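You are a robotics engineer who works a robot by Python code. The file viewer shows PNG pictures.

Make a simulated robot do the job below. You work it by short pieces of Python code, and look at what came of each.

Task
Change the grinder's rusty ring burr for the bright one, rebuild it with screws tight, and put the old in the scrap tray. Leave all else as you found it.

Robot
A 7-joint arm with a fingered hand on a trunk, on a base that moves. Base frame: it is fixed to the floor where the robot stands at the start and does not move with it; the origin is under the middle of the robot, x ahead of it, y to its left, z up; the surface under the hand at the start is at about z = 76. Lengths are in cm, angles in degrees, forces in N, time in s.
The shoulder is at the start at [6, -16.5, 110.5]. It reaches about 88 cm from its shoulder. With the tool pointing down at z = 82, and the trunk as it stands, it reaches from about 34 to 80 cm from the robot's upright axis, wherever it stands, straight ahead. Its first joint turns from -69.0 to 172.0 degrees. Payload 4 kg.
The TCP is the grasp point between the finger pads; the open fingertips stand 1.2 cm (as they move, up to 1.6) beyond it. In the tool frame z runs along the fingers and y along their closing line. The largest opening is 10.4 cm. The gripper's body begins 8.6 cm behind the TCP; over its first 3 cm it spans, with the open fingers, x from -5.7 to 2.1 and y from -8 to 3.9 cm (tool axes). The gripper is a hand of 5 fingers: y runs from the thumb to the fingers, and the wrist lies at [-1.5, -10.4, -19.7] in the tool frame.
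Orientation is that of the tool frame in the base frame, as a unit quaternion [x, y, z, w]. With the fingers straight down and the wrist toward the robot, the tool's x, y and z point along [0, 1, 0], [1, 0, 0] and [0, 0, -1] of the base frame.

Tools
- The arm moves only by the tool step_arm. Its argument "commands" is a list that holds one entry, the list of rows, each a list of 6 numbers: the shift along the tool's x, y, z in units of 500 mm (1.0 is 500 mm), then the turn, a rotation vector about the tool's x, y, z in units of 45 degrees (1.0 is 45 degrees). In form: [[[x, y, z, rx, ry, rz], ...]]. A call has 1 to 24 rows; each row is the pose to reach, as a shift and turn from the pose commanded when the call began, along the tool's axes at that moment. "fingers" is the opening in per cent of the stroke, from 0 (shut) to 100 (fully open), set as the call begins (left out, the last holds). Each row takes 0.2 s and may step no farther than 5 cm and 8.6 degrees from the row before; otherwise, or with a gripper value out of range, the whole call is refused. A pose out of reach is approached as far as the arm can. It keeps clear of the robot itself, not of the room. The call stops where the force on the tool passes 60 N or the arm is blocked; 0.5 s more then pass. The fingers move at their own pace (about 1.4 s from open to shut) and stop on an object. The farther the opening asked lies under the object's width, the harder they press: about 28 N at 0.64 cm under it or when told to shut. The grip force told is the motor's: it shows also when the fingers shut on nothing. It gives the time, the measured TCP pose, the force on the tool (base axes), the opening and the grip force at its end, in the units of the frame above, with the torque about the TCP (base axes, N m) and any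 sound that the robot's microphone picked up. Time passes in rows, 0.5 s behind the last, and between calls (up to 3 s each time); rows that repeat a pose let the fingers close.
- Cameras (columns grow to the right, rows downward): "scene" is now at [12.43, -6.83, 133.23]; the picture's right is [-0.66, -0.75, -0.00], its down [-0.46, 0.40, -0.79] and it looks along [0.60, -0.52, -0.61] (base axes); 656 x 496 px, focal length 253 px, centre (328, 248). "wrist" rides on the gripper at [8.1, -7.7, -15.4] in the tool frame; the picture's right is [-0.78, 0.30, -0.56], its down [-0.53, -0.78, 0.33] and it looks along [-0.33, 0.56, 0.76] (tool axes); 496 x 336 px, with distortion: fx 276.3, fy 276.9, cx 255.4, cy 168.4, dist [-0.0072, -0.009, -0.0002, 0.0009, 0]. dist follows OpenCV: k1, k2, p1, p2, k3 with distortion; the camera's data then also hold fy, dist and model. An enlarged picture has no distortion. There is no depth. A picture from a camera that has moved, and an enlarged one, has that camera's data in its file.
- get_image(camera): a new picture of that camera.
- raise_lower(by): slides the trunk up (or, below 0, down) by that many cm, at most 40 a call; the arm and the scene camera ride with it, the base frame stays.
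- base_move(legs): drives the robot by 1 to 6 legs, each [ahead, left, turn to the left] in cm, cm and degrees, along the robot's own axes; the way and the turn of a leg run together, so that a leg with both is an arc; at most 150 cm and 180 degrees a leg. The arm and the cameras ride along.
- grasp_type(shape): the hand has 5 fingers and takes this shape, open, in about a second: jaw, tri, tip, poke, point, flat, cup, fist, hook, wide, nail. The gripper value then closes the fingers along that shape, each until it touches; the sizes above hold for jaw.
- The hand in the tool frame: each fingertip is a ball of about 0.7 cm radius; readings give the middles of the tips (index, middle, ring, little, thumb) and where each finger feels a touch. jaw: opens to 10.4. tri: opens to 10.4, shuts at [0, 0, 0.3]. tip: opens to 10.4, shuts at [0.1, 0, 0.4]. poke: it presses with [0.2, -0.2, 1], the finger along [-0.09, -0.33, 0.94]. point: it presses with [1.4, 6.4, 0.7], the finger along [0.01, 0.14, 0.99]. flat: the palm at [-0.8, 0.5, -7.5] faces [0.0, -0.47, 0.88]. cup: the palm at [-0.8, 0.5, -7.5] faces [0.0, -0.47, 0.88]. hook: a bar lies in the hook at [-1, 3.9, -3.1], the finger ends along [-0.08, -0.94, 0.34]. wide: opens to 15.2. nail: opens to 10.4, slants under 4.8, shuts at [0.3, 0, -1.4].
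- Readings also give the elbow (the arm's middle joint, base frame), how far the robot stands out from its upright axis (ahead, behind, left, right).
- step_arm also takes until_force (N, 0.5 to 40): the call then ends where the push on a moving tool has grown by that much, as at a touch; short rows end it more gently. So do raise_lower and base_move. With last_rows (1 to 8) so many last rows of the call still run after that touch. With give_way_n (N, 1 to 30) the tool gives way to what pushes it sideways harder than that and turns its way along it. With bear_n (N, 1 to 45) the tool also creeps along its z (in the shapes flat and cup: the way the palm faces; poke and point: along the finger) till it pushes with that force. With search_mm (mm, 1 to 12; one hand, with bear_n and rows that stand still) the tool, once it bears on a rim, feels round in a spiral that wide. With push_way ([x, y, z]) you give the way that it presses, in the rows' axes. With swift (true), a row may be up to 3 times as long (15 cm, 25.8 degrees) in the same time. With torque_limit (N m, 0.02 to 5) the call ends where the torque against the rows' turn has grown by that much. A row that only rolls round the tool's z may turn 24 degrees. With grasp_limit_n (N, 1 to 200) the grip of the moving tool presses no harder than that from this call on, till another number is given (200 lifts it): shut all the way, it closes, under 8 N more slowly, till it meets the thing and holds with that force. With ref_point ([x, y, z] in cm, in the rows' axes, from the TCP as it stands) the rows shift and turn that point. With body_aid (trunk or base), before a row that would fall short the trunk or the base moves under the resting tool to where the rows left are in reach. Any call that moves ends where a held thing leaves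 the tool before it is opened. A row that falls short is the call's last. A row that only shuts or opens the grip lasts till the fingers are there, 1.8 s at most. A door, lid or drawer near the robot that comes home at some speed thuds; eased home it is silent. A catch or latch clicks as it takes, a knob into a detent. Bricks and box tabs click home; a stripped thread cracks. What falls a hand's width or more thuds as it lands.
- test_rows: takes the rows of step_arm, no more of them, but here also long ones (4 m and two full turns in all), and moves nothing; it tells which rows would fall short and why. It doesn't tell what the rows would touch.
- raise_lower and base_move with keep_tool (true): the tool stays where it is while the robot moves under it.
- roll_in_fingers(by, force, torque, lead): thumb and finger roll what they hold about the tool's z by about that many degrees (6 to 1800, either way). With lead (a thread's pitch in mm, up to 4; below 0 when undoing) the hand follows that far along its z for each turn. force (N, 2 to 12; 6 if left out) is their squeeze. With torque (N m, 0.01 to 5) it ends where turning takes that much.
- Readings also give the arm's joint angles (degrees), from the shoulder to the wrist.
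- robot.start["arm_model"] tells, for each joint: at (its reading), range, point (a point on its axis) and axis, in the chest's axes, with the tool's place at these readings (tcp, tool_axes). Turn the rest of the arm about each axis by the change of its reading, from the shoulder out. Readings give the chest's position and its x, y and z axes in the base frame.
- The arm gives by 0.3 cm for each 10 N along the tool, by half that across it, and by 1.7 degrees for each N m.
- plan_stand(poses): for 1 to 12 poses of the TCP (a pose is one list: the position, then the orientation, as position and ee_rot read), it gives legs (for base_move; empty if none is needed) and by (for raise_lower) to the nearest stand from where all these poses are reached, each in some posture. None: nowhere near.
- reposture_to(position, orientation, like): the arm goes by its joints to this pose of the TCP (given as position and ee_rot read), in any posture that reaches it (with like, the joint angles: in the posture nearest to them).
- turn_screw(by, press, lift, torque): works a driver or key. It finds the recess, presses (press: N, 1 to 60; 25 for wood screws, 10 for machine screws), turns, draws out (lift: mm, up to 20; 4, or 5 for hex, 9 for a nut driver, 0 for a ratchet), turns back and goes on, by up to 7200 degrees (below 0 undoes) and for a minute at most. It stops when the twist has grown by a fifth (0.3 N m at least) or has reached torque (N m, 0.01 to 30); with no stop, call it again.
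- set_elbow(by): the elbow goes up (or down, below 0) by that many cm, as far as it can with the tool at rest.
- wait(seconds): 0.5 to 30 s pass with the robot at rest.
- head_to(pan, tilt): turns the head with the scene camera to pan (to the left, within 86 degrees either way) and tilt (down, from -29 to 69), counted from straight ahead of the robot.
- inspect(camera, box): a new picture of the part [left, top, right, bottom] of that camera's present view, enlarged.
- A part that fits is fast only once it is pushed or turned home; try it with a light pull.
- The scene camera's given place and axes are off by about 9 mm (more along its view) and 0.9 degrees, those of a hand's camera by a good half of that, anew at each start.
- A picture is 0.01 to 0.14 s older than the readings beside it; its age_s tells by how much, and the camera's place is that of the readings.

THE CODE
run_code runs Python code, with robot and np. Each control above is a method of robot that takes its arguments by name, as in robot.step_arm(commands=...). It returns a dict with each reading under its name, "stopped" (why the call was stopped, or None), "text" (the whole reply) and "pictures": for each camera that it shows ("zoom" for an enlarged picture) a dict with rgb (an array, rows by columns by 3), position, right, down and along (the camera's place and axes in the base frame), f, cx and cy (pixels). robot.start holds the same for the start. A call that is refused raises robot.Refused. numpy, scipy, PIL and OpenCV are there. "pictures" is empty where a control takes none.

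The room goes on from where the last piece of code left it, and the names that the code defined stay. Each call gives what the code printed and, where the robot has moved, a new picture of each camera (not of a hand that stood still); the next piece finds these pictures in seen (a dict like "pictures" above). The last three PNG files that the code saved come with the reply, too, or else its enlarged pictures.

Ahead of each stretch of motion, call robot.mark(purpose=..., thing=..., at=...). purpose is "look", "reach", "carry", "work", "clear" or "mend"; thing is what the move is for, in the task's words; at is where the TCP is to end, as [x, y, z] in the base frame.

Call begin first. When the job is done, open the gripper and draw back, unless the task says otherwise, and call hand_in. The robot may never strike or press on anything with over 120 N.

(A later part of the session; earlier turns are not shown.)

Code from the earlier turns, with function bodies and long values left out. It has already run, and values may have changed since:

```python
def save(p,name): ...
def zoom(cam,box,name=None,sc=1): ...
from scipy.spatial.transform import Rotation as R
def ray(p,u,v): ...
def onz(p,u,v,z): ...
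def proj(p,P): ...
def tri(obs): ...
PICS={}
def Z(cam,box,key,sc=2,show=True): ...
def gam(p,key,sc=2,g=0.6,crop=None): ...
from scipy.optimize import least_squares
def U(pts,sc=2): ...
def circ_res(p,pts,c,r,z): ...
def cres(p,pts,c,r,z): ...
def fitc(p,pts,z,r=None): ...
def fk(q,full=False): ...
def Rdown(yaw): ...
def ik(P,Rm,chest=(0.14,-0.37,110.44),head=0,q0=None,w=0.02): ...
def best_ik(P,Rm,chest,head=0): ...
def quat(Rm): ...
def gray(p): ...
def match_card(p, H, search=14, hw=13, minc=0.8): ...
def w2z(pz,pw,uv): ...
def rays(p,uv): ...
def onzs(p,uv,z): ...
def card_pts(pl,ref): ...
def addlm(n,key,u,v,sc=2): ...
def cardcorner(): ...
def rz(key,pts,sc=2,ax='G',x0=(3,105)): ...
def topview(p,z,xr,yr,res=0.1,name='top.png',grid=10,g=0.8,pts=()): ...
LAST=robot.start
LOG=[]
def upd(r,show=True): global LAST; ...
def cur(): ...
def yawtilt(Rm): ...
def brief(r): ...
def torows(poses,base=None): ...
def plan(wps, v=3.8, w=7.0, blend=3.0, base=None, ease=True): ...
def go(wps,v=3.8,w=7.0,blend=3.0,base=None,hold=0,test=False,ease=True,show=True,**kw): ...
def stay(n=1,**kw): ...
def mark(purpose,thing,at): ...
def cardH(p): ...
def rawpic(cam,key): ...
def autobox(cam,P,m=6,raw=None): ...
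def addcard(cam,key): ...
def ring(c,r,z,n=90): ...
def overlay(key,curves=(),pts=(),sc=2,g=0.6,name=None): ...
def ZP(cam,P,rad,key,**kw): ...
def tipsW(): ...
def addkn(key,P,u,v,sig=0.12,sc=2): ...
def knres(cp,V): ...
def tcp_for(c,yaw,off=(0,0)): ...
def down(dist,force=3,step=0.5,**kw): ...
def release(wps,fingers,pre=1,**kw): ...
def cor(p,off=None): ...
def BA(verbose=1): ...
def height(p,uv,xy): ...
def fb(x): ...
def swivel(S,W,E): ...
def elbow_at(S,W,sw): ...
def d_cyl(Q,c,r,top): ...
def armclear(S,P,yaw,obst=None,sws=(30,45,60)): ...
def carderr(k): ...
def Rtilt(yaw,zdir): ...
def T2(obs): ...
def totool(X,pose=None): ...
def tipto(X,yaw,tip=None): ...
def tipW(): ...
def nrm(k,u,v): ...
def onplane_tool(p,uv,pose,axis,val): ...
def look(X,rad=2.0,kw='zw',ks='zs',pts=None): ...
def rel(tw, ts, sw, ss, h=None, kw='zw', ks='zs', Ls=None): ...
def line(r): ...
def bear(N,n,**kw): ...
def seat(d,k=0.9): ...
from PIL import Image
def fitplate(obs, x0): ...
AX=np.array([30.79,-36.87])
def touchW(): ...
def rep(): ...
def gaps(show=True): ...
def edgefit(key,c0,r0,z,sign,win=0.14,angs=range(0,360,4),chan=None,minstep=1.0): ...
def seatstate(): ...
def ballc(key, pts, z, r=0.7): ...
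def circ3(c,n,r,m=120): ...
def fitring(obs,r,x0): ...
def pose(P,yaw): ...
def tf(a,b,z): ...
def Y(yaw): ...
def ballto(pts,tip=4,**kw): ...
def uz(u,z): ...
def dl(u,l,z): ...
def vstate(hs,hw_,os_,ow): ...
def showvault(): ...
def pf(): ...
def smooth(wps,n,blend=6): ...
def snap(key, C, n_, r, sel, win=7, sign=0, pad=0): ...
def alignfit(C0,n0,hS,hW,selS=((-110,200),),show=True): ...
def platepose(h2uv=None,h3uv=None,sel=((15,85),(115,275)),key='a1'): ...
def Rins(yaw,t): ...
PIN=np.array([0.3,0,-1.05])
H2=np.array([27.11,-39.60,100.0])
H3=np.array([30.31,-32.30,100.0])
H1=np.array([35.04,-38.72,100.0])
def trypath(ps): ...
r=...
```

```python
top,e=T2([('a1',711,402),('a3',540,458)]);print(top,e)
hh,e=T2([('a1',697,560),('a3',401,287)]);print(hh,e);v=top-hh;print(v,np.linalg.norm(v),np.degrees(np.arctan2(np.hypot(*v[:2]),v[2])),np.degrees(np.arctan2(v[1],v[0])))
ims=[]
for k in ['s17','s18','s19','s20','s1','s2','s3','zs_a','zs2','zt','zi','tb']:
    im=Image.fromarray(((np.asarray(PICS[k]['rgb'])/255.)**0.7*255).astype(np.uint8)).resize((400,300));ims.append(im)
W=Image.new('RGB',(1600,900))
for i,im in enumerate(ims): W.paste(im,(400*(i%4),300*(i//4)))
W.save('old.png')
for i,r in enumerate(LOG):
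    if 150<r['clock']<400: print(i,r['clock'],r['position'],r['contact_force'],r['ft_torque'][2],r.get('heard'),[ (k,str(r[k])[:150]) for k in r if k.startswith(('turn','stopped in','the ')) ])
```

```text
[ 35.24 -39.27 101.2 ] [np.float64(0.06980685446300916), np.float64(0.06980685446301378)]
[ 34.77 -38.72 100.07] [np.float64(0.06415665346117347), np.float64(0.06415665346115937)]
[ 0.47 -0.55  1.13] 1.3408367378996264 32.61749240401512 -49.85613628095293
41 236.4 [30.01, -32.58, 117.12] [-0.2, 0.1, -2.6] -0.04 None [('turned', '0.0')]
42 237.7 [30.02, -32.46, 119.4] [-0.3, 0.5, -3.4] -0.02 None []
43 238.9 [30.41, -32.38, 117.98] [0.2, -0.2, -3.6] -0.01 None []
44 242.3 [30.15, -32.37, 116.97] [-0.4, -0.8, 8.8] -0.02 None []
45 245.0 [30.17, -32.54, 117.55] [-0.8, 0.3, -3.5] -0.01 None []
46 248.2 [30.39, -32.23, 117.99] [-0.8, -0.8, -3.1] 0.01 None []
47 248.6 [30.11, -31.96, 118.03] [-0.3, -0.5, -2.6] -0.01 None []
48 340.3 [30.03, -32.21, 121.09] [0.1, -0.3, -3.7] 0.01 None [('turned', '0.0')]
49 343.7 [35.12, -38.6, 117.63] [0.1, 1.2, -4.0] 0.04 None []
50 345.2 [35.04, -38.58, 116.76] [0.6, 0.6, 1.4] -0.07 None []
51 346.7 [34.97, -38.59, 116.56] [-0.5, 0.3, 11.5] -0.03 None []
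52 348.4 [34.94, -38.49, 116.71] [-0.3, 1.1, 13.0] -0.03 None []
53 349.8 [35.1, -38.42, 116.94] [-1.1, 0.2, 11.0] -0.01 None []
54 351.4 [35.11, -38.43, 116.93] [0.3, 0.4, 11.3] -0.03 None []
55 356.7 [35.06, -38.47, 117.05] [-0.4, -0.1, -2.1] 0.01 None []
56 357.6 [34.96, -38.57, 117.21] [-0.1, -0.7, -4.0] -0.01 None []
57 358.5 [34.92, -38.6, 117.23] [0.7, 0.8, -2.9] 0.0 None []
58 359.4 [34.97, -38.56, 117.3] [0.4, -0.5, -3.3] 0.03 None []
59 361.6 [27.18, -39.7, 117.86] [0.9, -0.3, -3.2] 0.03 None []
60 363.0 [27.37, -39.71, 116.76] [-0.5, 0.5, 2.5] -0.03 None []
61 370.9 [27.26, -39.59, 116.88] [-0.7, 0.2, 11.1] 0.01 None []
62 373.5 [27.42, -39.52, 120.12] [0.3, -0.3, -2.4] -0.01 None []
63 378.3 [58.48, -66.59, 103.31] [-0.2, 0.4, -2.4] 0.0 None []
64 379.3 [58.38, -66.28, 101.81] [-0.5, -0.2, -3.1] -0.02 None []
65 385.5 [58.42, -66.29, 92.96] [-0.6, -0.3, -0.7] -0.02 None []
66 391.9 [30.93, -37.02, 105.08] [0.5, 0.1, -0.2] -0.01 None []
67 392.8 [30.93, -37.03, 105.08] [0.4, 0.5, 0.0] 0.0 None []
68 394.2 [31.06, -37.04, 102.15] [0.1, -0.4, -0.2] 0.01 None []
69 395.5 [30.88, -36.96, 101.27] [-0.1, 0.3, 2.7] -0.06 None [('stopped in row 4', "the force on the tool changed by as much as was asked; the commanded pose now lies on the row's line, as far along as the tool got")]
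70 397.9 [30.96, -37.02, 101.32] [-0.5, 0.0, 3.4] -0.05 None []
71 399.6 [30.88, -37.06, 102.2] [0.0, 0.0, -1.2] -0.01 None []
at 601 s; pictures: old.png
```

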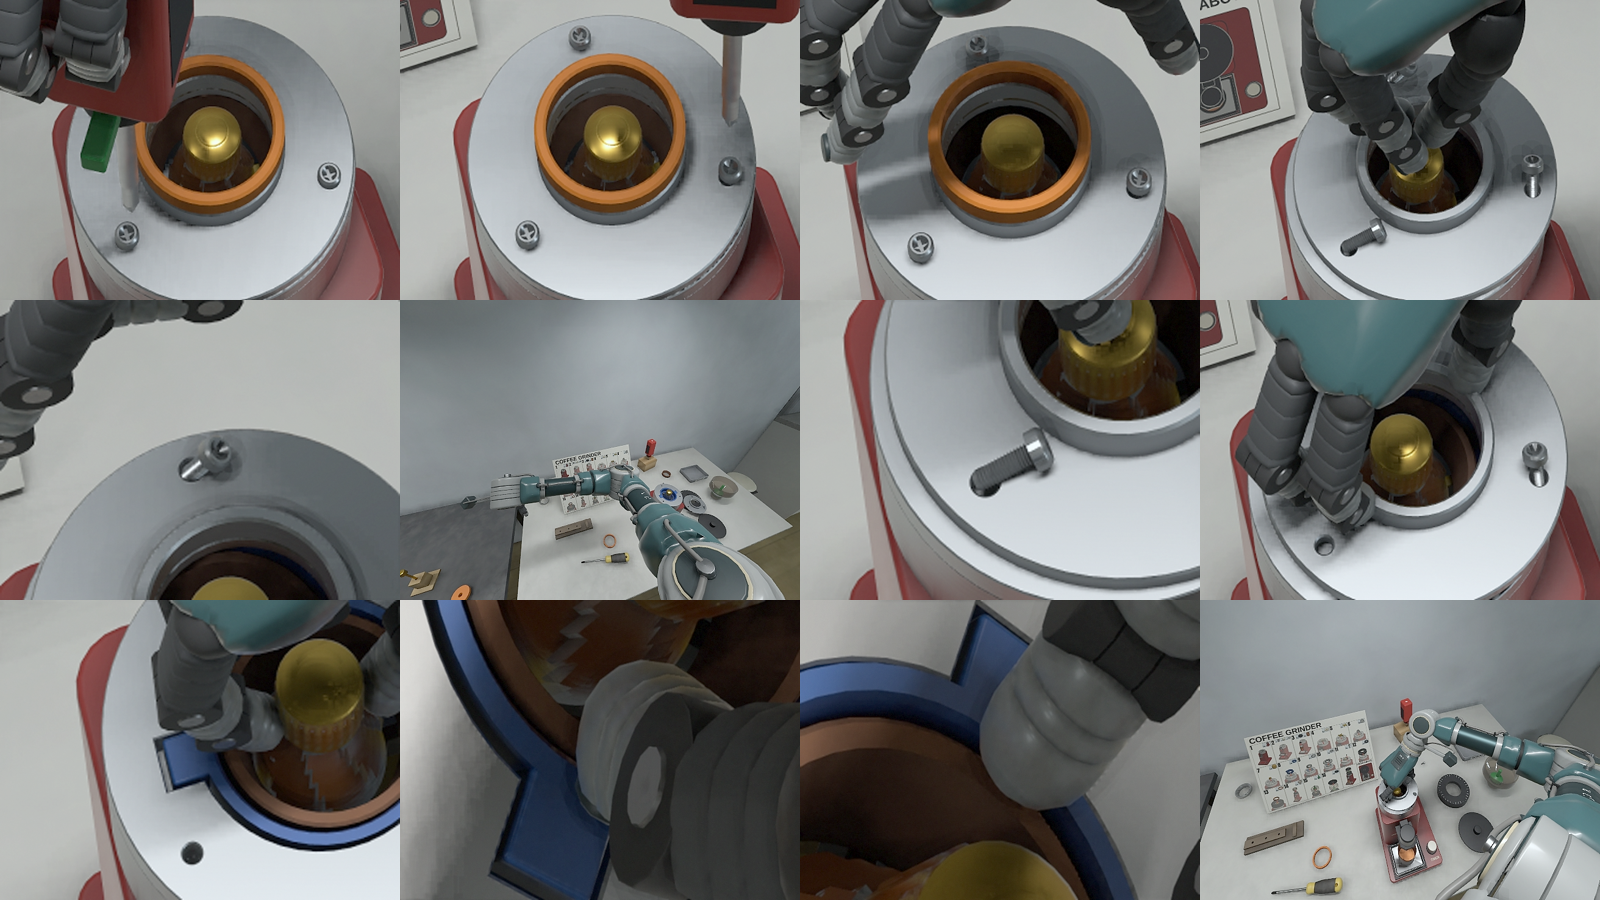

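```python
hw=onzs(cor(PICS['a2']),U([(489,327)]),100.0)[0];print(hw)
h2=(hw+np.array([26.93,-39.48,100.0]))/2
P,Rm=cur();X,Yv=Rm[:,0]*[1,1,0],Rm[:,1]*[1,1,0]
def hp(x,y,z): return h2+x*X+y*Yv+[0,0,z]
pts=[hp(0.42,0,0.4),hp(0.42,0,-0.15),hp(0.38,0.02,-0.45),hp(0.05,0.03,-0.5),hp(-0.35,0.03,-0.5),hp(-0.75,0.03,-0.5),hp(-1.05,0.03,-0.5),hp(-1.22,0.03,-0.5)]
r=upd(robot.step_arm(commands=[torows([(q,Rm) for q in pts])],fingers=18));pf()
ZP('wrist',h2+[0.7,0.5,.6],2.5,'a2');overlay('a2',pts=list(tipsW()[[0,4]]))
```

```text
[ 26.8  -39.31 100.  ]
t 603.4 P [27.94, -38.76, 99.45] yaw/tilt (np.float64(123.83), array([-0.15, -0.29])) F [-0.8, -0.8, 0.3] T [0.03, 0.02, -0.02] w 1.84 ff 0.0 stop None
   tips [[0.32, 1.69, -1.3], [-0.88, -0.44, -4.69], [-2.51, -0.68, -5.46], [-3.61, -0.76, -6.15], [0.19, -1.71, -1.48]] q [7.4, 64.7, -24.1, 105.9, 97.4, -89.8, -101.0] elb [5.24, -57.86, 124.39] chest [-4.28, -11.37, 139.25]
    {"joints allow a turn about the tool's z of": [230.0, -110.0]}
   [0.32, 1.69, -1.3] [0.19, -1.71, -1.48] None 1.84 0.0
at 604 s; pictures: scene, wrist, a2.png
```

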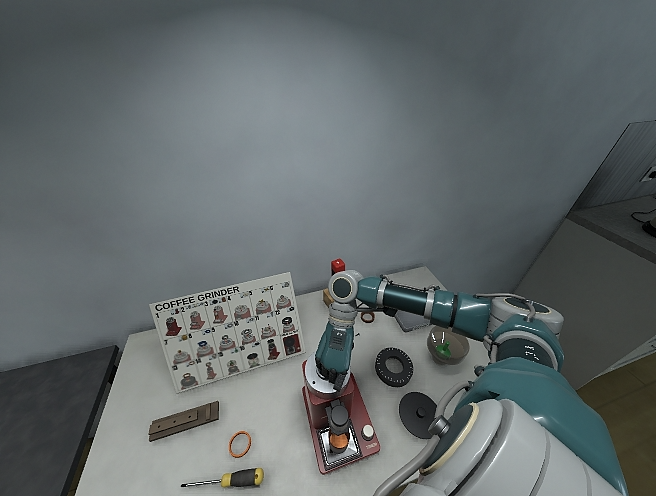

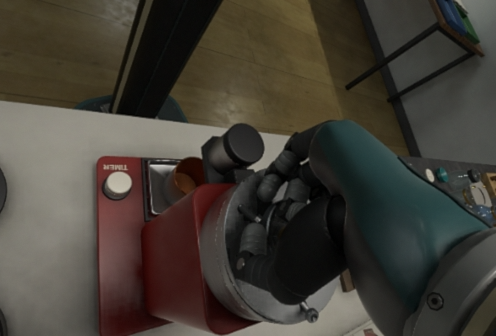

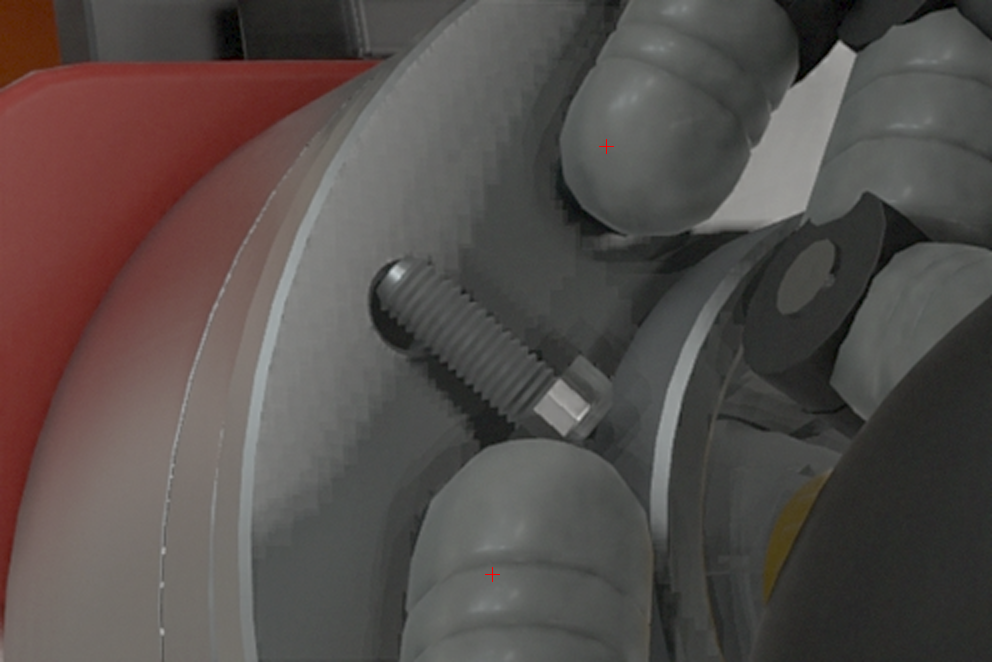

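```python
p=cor(PICS['a2']);P,Rm=cur();T=tipsW()
bi=ballc('a2',[(562,140),(575,195),(610,228),(655,235),(705,218),(742,175),(750,140)],T[0][2],r=0.7)
bt=ballc('a2',[(420,520),(445,478),(490,447),(540,438),(590,450),(632,492),(650,540)],T[4][2],r=0.8)
print(bi,bt)
def tl(q): q=np.r_[q[:2],P[2]];return ((q-P)@Rm)[:2].round(2)
print('index',tl(bi[0]),'thumb',tl(bt[0]),'head',tl(onzs(p,U([(570,398)]),100.46)[0]),'tip',tl(onzs(p,U([(402,282)]),100.12)[0]),'hole',tl(onzs(p,U([(408,305)]),100.0)[0]))
print('boss foot',[tl(q) for q in onzs(p,U([(612,400),(630,330),(680,275),(760,230)]),100.0)])
```

```text
(array([ 26.9, -37.1]), np.float64(0.020358517577617863)) (array([ 28.82, -39.94]), np.float64(0.013296442261632513))
index [-0.05  1.96] thumb [-0.08 -1.47] head [-0.21 -0.07] tip [1.19 0.2 ] hole [1.03 0.13]
boss foot [array([-0.79,  0.32]), array([-0.76,  0.91]), array([-1.03,  1.55]), array([-1.6 ,  2.29])]
at 604 s; pictures: none, as the robot has not moved
```

```python
mark('reach','screw',cur()[0]-[0,0,0.1])
r=bear(3,7,fingers=0,grasp_limit_n=5);pf()
ZP('wrist',h2+[0.7,0.5,.6],2.5,'a2');overlay('a2',pts=list(tipsW()[[0,4]]))
```

```text
t 606.8 P [27.97, -38.66, 99.36] F [0.5, -0.8, 4.8] mean [-0.54, -0.18, 2.65] T [0.05, 0.03, 0.0] None None
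   [0.51, 0.19, -1.51] [0.33, -0.83, -1.56] [[0.5, 0.2, -0.88], None, None, None, None] 0.0 5.0
at 607 s; pictures: scene, wrist, a2.png
```

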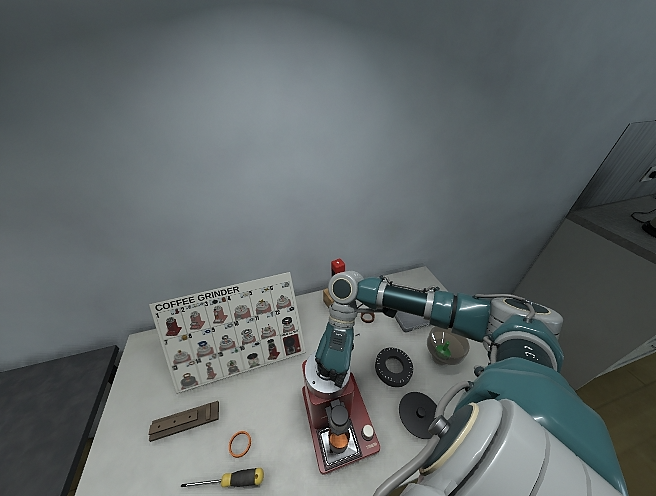

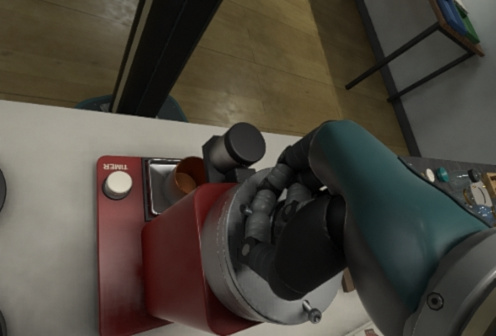

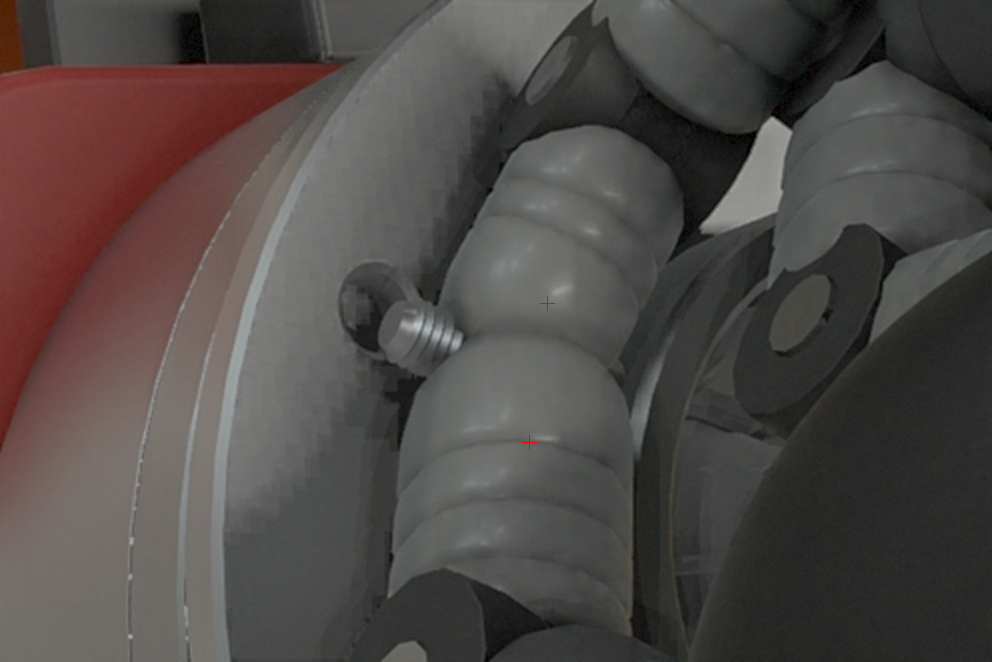

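```python
for i in range(75,91):
    r=LOG[i];print(i,r['clock'],r['position'],r['contact_force'],r['gripper_width'],r['finger_force'],r['fingertips'][0],r['fingertips'][4],r.get('touch'))
ZP('scene',h2+[0.3,0.2,.6],2.5,'a1');overlay('a1')
p=cor(PICS['a2']);P,Rm=cur()
for z in (0.3,0.6,0.9,1.2): print(z,((onzs(p,U([(398,332),(460,345)]),100+z)-P)@Rm).round(2))
```

```text
75 405.9 [30.84, -36.94, 112.3] [1.0, 0.4, 0.1] 9.82 0.0 [0.17, 5.68, 0.3] [-0.03, -5.6, 0.33] None
76 408.9 [30.19, -33.47, 102.21] [-0.3, -0.1, 0.1] 1.67 0.0 [0.3, 1.57, -1.39] [0.3, -1.6, -1.54] None
77 411.2 [30.19, -33.57, 99.34] [-1.0, -0.2, 1.5] 1.7 0.0 [0.28, 1.54, -1.39] [0.23, -1.77, -1.46] [[0.57, 1.38, -0.68], None, None, None, None]
78 413.3 [30.2, -33.52, 99.36] [1.5, 0.1, 3.0] 0.02 5.1 [0.44, 0.5, -1.33] [0.29, -0.89, -1.48] [[0.41, 0.13, -0.82], None, None, None, [0.19, -0.43, -0.95]]
79 414.3 [30.23, -33.45, 101.34] [0.6, 0.3, -0.1] 0.02 5.1 [0.44, 0.5, -1.33] [0.29, -0.89, -1.48] [[0.17, -0.04, -0.84], None, None, None, [0.22, -0.42, -1.04]]
80 418.3 [41.91, -61.07, 77.0] [0.4, -0.4, -0.8] 0.02 4.9 [0.34, 0.39, -1.28] [0.27, -0.99, -1.46] [[0.25, -0.12, -0.9], None, None, None, [0.21, -0.48, -1.01]]
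81 420.0 [41.8, -61.24, 75.45] [-0.4, 0.4, -0.2] 0.02 5.4 [0.37, 0.41, -1.39] [0.27, -0.99, -1.46] [[0.29, -0.21, -0.84], None, None, None, [0.19, -0.43, -0.96]]
82 422.6 [41.83, -61.11, 81.48] [1.5, 0.3, 0.1] 2.12 0.0 [0.31, 1.76, -1.33] [0.38, -1.96, -1.47] None
83 423.5 [41.87, -61.11, 81.46] [-0.7, 0.5, -0.2] 9.31 0.0 [0.86, 5.61, 0.36] [0.26, -5.75, 0.19] None
84 427.7 [30.75, -37.4, 102.6] [0.3, -0.1, 0.5] 6.83 0.1 [0.84, 4.07, 0.44] [0.02, -4.24, 0.3] None
85 429.4 [31.25, -37.15, 101.24] [0.1, 0.0, 1.6] 6.84 0.1 [0.84, 4.07, 0.44] [0.02, -4.24, 0.3] [None, [-1.2, 4.24, 1.21], None, None, None]
86 431.6 [31.14, -37.25, 101.17] [-0.4, 1.8, 3.4] 4.72 6.7 [0.95, 2.9, 0.3] [-0.04, -3.37, 0.29] [[0.88, 2.65, 0.52], [-0.97, 2.54, 0.65], None, None, [0.08, -3.22, 0.43]]
87 432.8 [31.29, -37.25, 101.58] [-0.4, 0.0, -1.3] 4.23 4.9 [0.89, 2.69, 0.48] [-0.04, -3.37, 0.29] [[0.81, 2.65, 0.57], [-0.61, 2.43, 1.03], None, None, [0.03, -3.12, 0.35]]
88 436.0 [31.3, -37.24, 101.58] [0.1, -0.1, -1.0] 4.23 5.6 [0.89, 2.69, 0.48] [-0.04, -3.37, 0.29] [[0.72, 2.57, 0.46], [-0.54, 2.31, 1.04], None, None, [0.04, -3.18, 0.4]]
89 438.1 [31.11, -37.24, 102.74] [0.5, -0.4, 0.1] 2.17 0.0 [0.88, 1.64, 0.51] [0.01, -2.16, 0.27] None
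90 439.5 [31.09, -37.24, 102.74] [0.0, 0.0, 0.4] 9.2 0.1 [0.2, 5.6, 0.31] [0.01, -5.83, 0.26] None
0.3 [[ 1.25 -0.32 -0.93]
 [ 0.76 -0.15 -0.94]]
0.6 [[ 1.39 -0.47 -1.23]
 [ 0.91 -0.31 -1.23]]
0.9 [[ 1.53 -0.62 -1.53]
 [ 1.06 -0.46 -1.53]]
1.2 [[ 1.67 -0.77 -1.83]
 [ 1.21 -0.62 -1.83]]
at 607 s; pictures: a1.png
```

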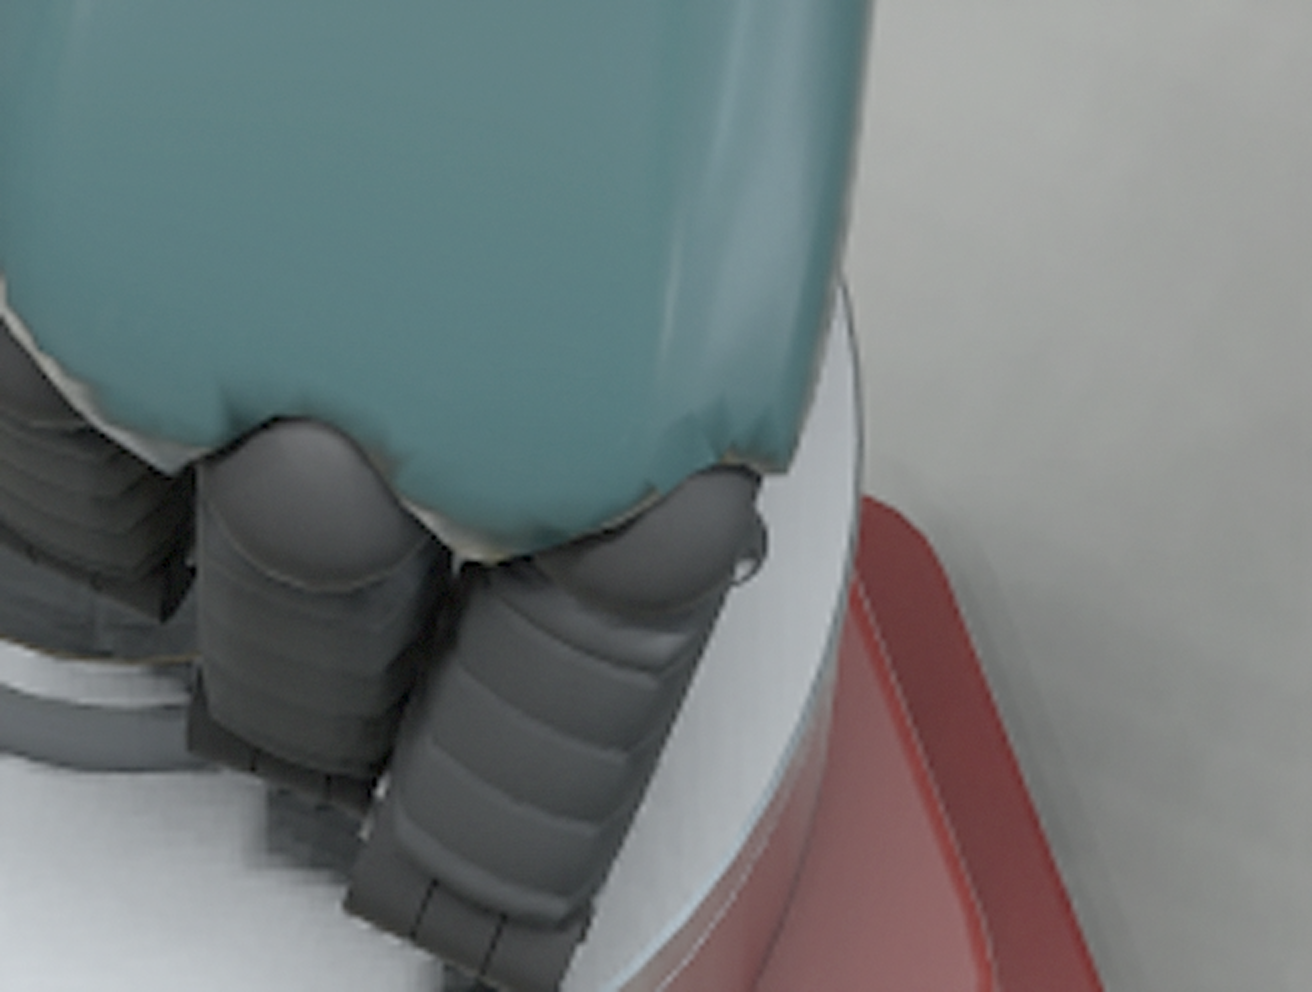

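```python
P,Rm=cur()
mark('carry','screw',P+[0,0,2.5])
r=upd(robot.step_arm(commands=[torows([(P+[0,0,z]+x_*X,Rm) for z,x_ in ((0.5,0.02),(1.3,0.15),(2.1,0.4),(2.5,0.6))])]),False);line(r);pf()
P,Rm=cur()
ZP('wrist',P+Rm@[0.6,-0.3,-1.0],2.2,'a2');overlay('a2',pts=list(tipsW()[[0,4]]))
```

```text
t 608.1 P [27.45, -39.08, 101.8] F [1.6, -0.1, 1.2] mean None T [-0.01, 0.01, 0.01] None None
   [0.57, 0.12, -1.46] [0.3, -0.84, -1.55] [[0.4, -0.24, -0.98], None, None, None, [0.47, -0.29, -1.07]] 0.0 3.0
at 608 s; pictures: scene, wrist, a2.png
```

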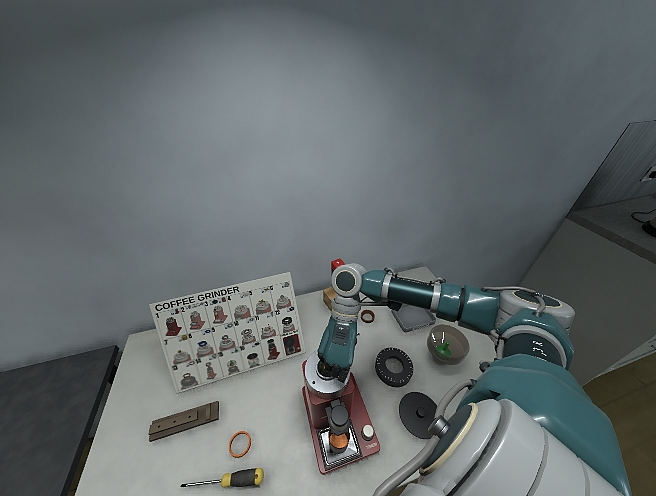

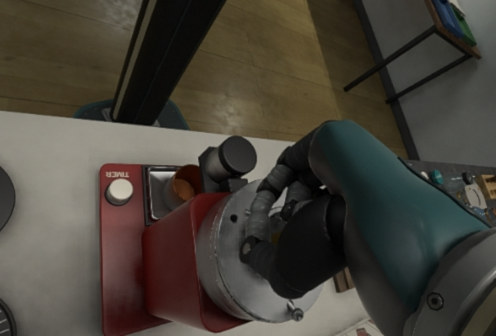

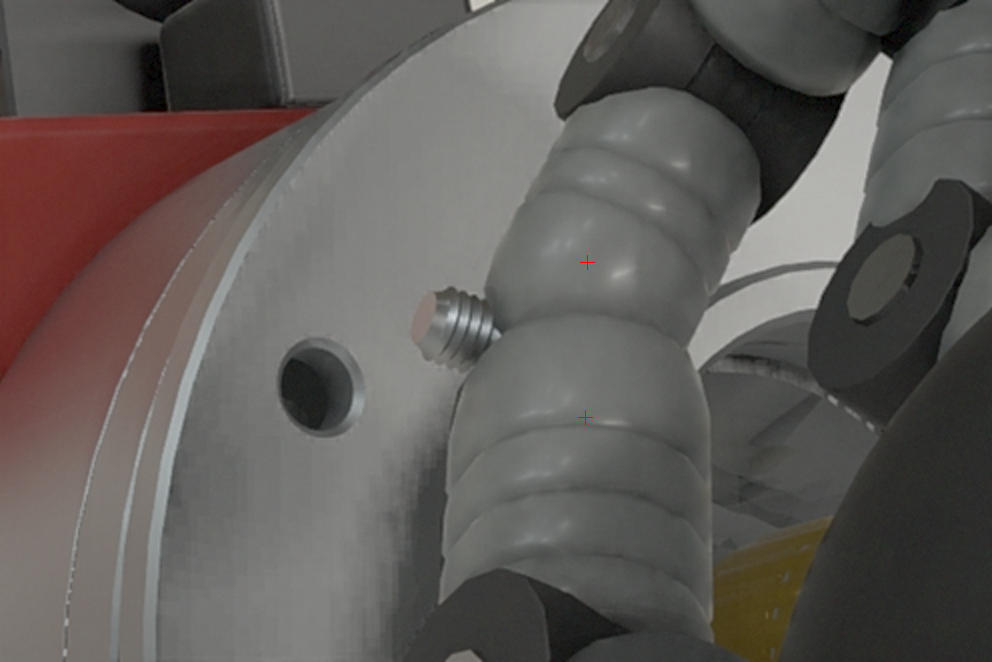

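```python
p=cor(PICS['a2']);P,Rm=cur()
print('hole wrist',onzs(p,U([(321,387)]),100.0))
def rayTool(key,uv,zt):
    P,Rm=cur();o,d=rays(cor(PICS[key]),U([uv]));o=(o-P)@Rm;d=d[0]@Rm;return o+d*(zt-o[2])/d[2]
for zt in(-0.9,-1.05,-1.2): print(rayTool('a2',(424,317),zt).round(2),rayTool('a2',(490,337),zt).round(2))
print(rayTool('a2',(598,262),-1.46).round(2),rayTool('a2',(580,440),-1.55).round(2))
ZP('scene',np.array([*AX,100]),6.5,'a1');overlay('a1',curves=[ring([30.83,-36.88],5.55,100.0),ring(H2,0.35,100.0,24),ring(H3,0.35,100.0,24),ring(H1,0.35,100.0,24)])
platepose(sel=((-20,170),))
STIP=np.array([1.35,-0.35,-1.03])
for yw,t in ((124,75),(118,80),(112,80),(112,85)):
    Rn=Rins(yw,t);G=np.array([26.93,-39.47,101.3])-Rn@STIP
    print(yw,t,trypath([(G+[0,0,1.2],Rins(yw,t/2)),(G,Rn),(G-[0,0,1.7],Rn)])[:150])
```

```text
hole wrist [[ 27.   -39.42 100.  ]]
[ 1.24 -0.5  -0.9 ] [ 0.76 -0.38 -0.9 ]
[ 1.3  -0.57 -1.05] [ 0.84 -0.46 -1.05]
[ 1.37 -0.65 -1.2 ] [ 0.91 -0.53 -1.2 ]
[ 0.5   0.16 -1.46] [ 0.29 -0.99 -1.55]
rim [ 30.74 -36.8    5.53] boss [ 30.75 -36.81   2.53]
124 75 every row is in reach
118 80 would fall short: row 3 (row 3: joint 6, 7 at its end (1 is at the shoulder); short by 1.3 cm and 0.0 degrees; another posture of the arm reaches the 
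112 80 would fall short: row 3 (row 3: joint 6, 7 at its end (1 is at the shoulder); short by 0.9 cm and 0.0 degrees; another posture of the arm reaches the 
112 85 would fall short: row 3 (row 3: joint 6, 7 at its end (1 is at the shoulder); short by 1.8 cm and 3.0 degrees; another posture of the arm reaches the
at 608 s; pictures: scene, wrist, a1.png
```

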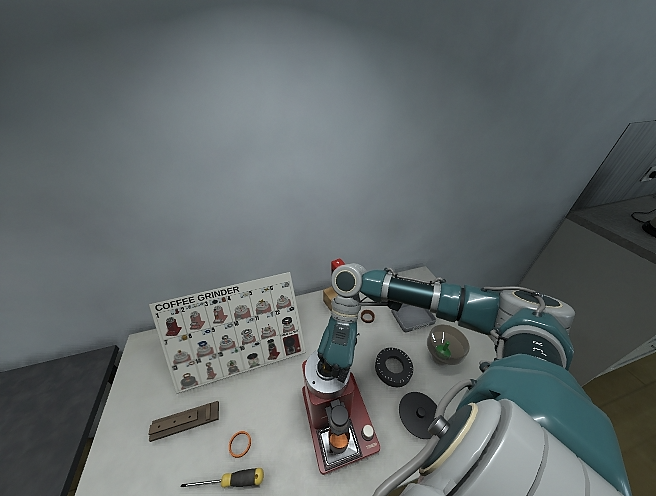

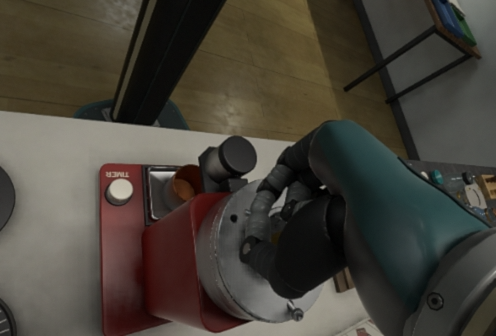

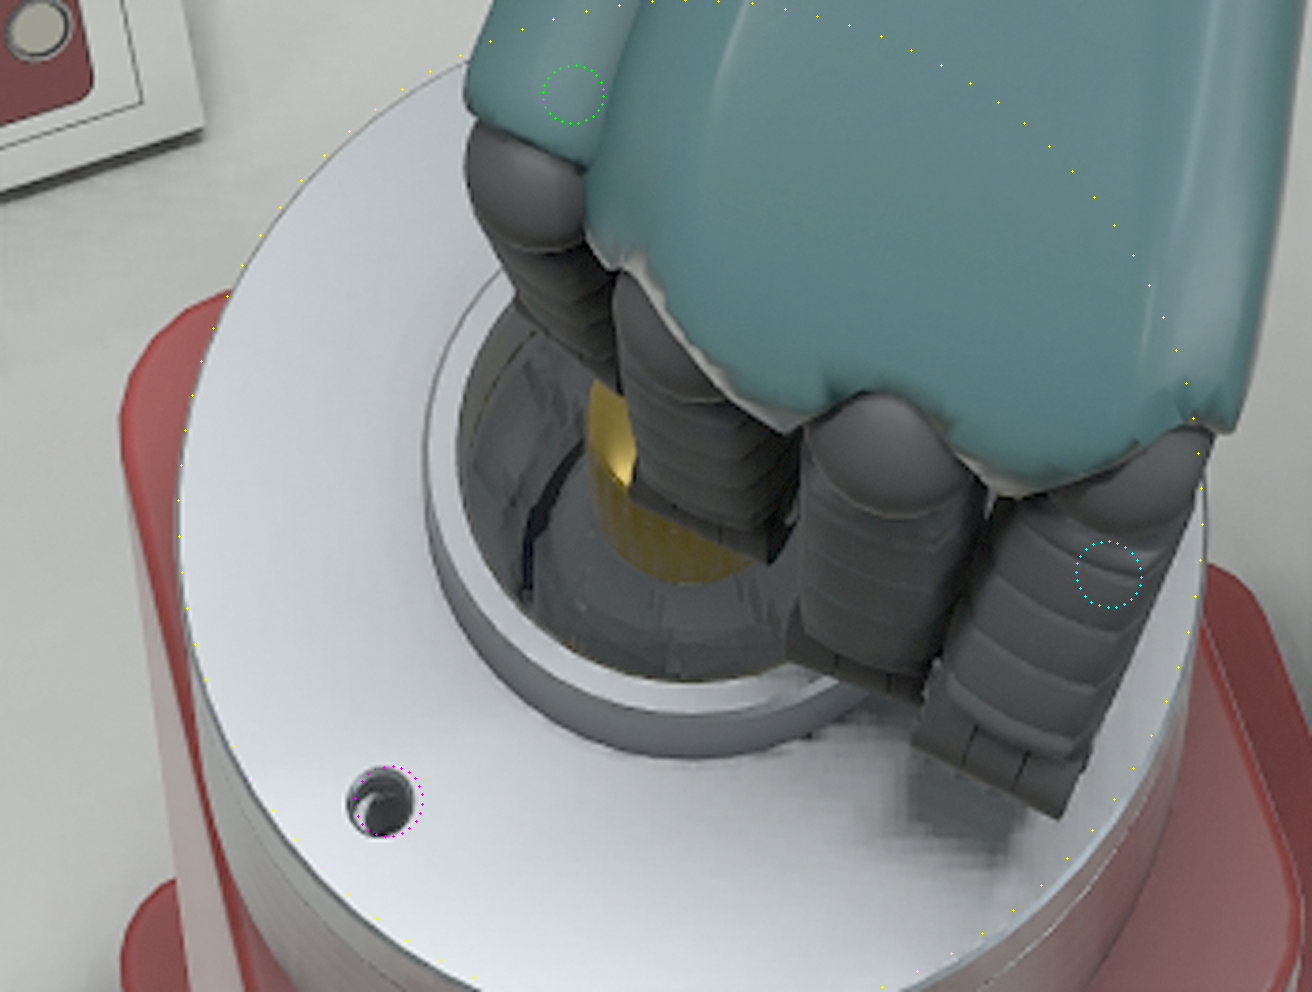

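```python
STIP=np.array([1.29,-0.5,-1.0]);h2=np.array([26.97,-39.43,100.0])
def tippath(goals,n,stip=None):
    stip=STIP if stip is None else stip
    P,Rm=cur();T0=P+Rm@stip
    ps=plan(goals,v=0.1,w=0.4,blend=0.5,base=(T0,Rm),ease=False);ps=[(T0,Rm)]+ps
    s=(np.arange(1,n+1))/n;s=s-np.sin(2*np.pi*s)/(2*np.pi)*0.35
    return [(ps[int(round(t))][0]-ps[int(round(t))][1]@stip,ps[int(round(t))][1]) for t in s*(len(ps)-1)]
ps=tippath([(h2+[0,0,2.0],Rins(124,40)),(h2+[0,0,1.0],Rins(124,75))],13)
mark('carry','screw',ps[-1][0]-[0,0,1.2])
print(trypath(ps))
r=upd(robot.step_arm(commands=[torows(ps+[ps[-1]])]));pf()
def stipW(): P,Rm=cur();return P+Rm@STIP
print(stipW())
ZP('wrist',h2+[0,0,0.7],1.8,'a2');overlay('a2',pts=[stipW(),h2],curves=[ring(h2,0.35,100,24)])
ZP('scene',h2+[0,0,0.7],2.5,'a1');overlay('a1',pts=[stipW(),h2],curves=[ring(h2,0.35,100,24)])
```

```text
every row is in reach
t 612.1 P [27.79, -38.27, 101.84] yaw/tilt (np.float64(124.01), array([45.95, 30.98])) F [0.2, -0.4, 0.4] T [0.0, 0.01, -0.02] w 0.0 ff 3.4 stop None
   tips [[0.54, 0.16, -1.38], [-0.87, -0.35, -5.33], [-2.5, -0.62, -6.25], [-3.63, -0.73, -6.69], [0.36, -0.66, -1.5]] q [-22.6, 19.6, 37.2, 99.3, 106.6, -102.2, -172.4] elb [-9.32, -39.93, 109.53] chest [-4.54, -11.35, 139.35]
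    {'touch': [[0.45, -0.26, -1.0], None, None, None, [0.42, -0.21, -0.99]], "joints allow a turn about the tool's z of": [230.0, 0.0]}
   [0.54, 0.16, -1.38] [0.36, -0.66, -1.5] [[0.45, -0.26, -1.0], None, None, None, [0.42, -0.21, -0.99]] 0.0 3.4
[ 27.   -39.41 100.85]
at 612 s; pictures: scene, wrist, a2.png, a1.png
```

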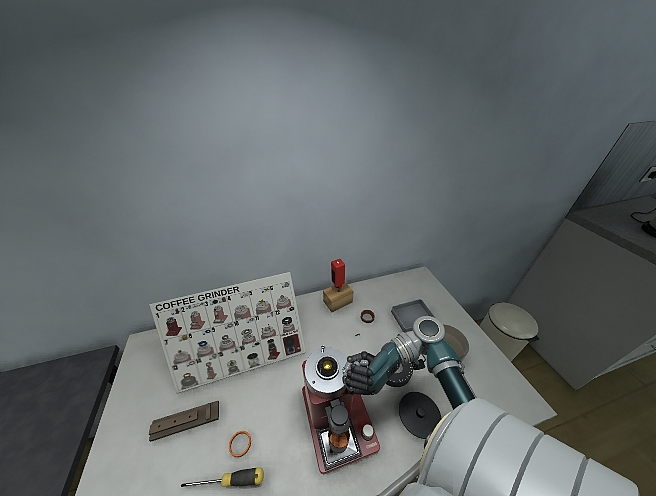

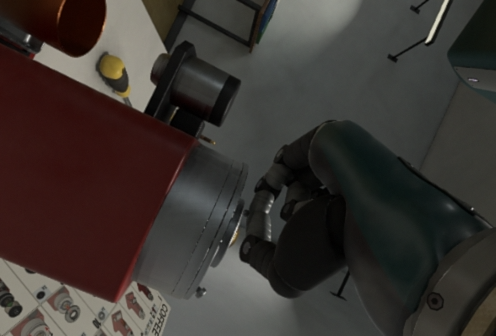

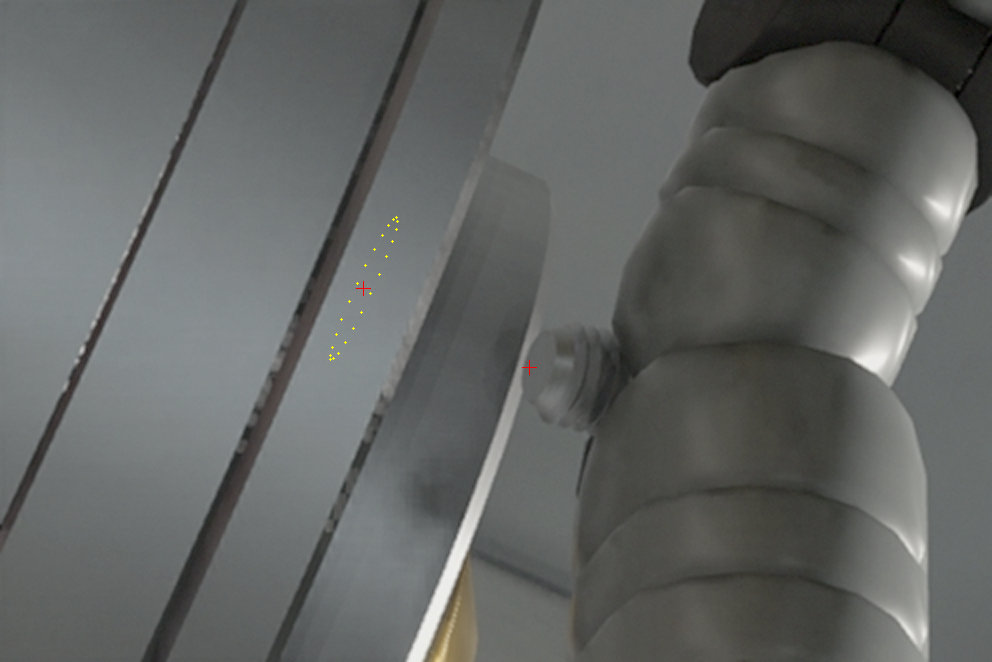

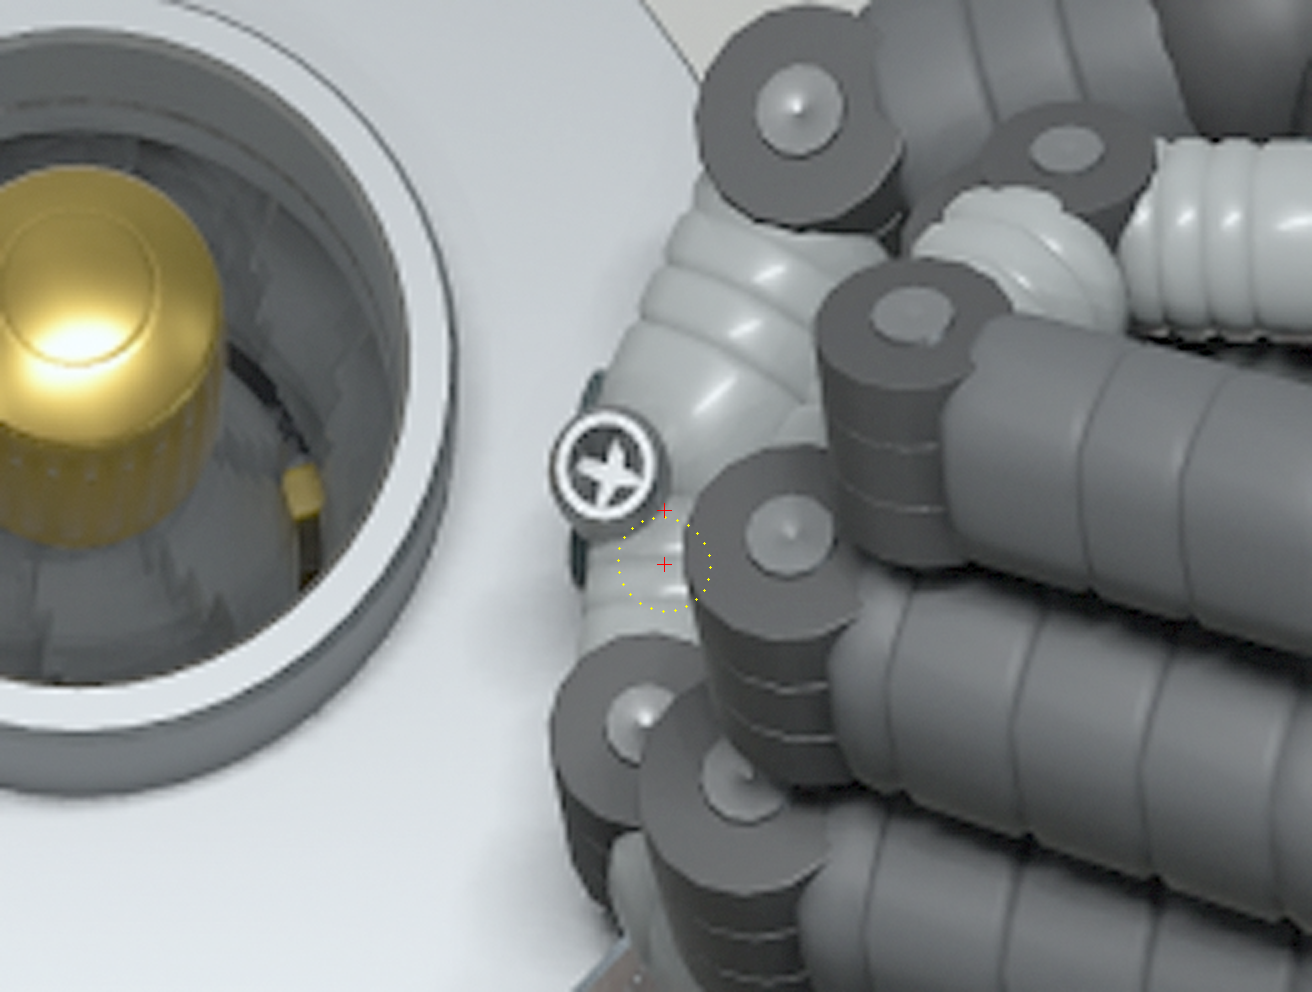

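```python
def fitscrew(top_uv,tip_uv,a0,wa=1.0,L=1.67):
    P,Rm=cur()
    def dist(key,uv,Q):
        o,d=rays(cor(PICS[key]),U([uv]));d=d[0]/np.linalg.norm(d[0]);return np.cross(Q-o,d)
    def f(x):
        a=np.array([x[3],x[4],1.]);a/=np.linalg.norm(a)
        return np.r_[dist('a1',top_uv,x[:3]+L*a),dist('a2',tip_uv,x[:3]),wa*(a-a0)]
    s=least_squares(f,[*stipW(),0,0]);a=np.array([s.x[3],s.x[4],1.]);a/=np.linalg.norm(a)
    print('tip',s.x[:3].round(2),'tool',((s.x[:3]-P)@Rm).round(2),'axis',a.round(2),'tool',(-a@Rm).round(2),'lean',np.degrees(np.arccos(a[2])).round(1),np.abs(s.fun).max().round(3))
    return s.x[:3],a
P,Rm=cur()
a_w=-(Rm@np.array([0.98,-0.23,0.055]));a_w/=np.linalg.norm(a_w)
pc=cor(PICS['a1']);o,d_=rays(pc,U([(603,464)]));d_=d_[0]/np.linalg.norm(d_[0])
rt=np.array(pc['right']);rt=rt-d_*(rt@d_);rt/=np.linalg.norm(rt);dn=np.cross(d_,rt)
a_s=-(d_+0.083*rt+0.22*dn);a_s/=np.linalg.norm(a_s);print(a_w,a_s)
for a0 in (a_w,a_s,(a_w+a_s)/2): fitscrew((603,464),(540,366),a0)
```

```text
[0.03 0.3  0.95] [-0.08  0.25  0.97]
tip [ 27.03 -39.26 100.9 ] tool [ 1.21 -0.4  -0.91] axis [0.01 0.32 0.95] tool [ 0.96 -0.26  0.06] lean 18.7 0.027
tip [ 27.15 -39.11 100.94] tool [ 1.13 -0.34 -0.74] axis [-0.08  0.25  0.96] tool [ 0.95 -0.25  0.18] lean 15.3 0.005
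tip [ 27.09 -39.19 100.92] tool [ 1.17 -0.37 -0.82] axis [-0.04  0.29  0.96] tool [ 0.96 -0.26  0.12] lean 16.8 0.017
at 612 s; pictures: none, as the robot has not moved
```

```python
STIP=np.array([1.16,-0.36,-0.8])
P,Rm=cur();dv=h2-stipW();dv[2]=0;print(dv)
r=upd(robot.step_arm(commands=[torows([(P+dv*0.6,Rm),(P+dv,Rm)])]),False);line(r)
r=upd(robot.raise_lower(by=-(stipW()[2]-100.35)),False);line(r);print(stipW())
def showins(h):
    P,Rm=cur();a=np.array([-0.05,0.28,0.96])
    ZP('wrist',h+[0,0,0.5],1.6,'a2');overlay('a2',pts=[stipW()],curves=[ring(h,0.35,100,24)])
    ZP('scene',h+[0,0,0.7],2.0,'a1');overlay('a1',pts=[stipW()+1.67*a],curves=[ring(h,0.35,100,24)])
showins(h2)
```

```text
[-0.14 -0.26  0.  ]
  t 612.7 P [27.8, -38.47, 101.81] F [-0.3, 0.3, 0.3] mean None T [0.03, 0.0, 0.01] None None
  t 613.5 P [27.66, -38.49, 101.31] F [-0.8, -0.2, 0.3] mean None T [-0.01, 0.02, 0.02] None None
[ 26.98 -39.39 100.39]
at 613 s; pictures: scene, wrist, a2.png, a1.png
```

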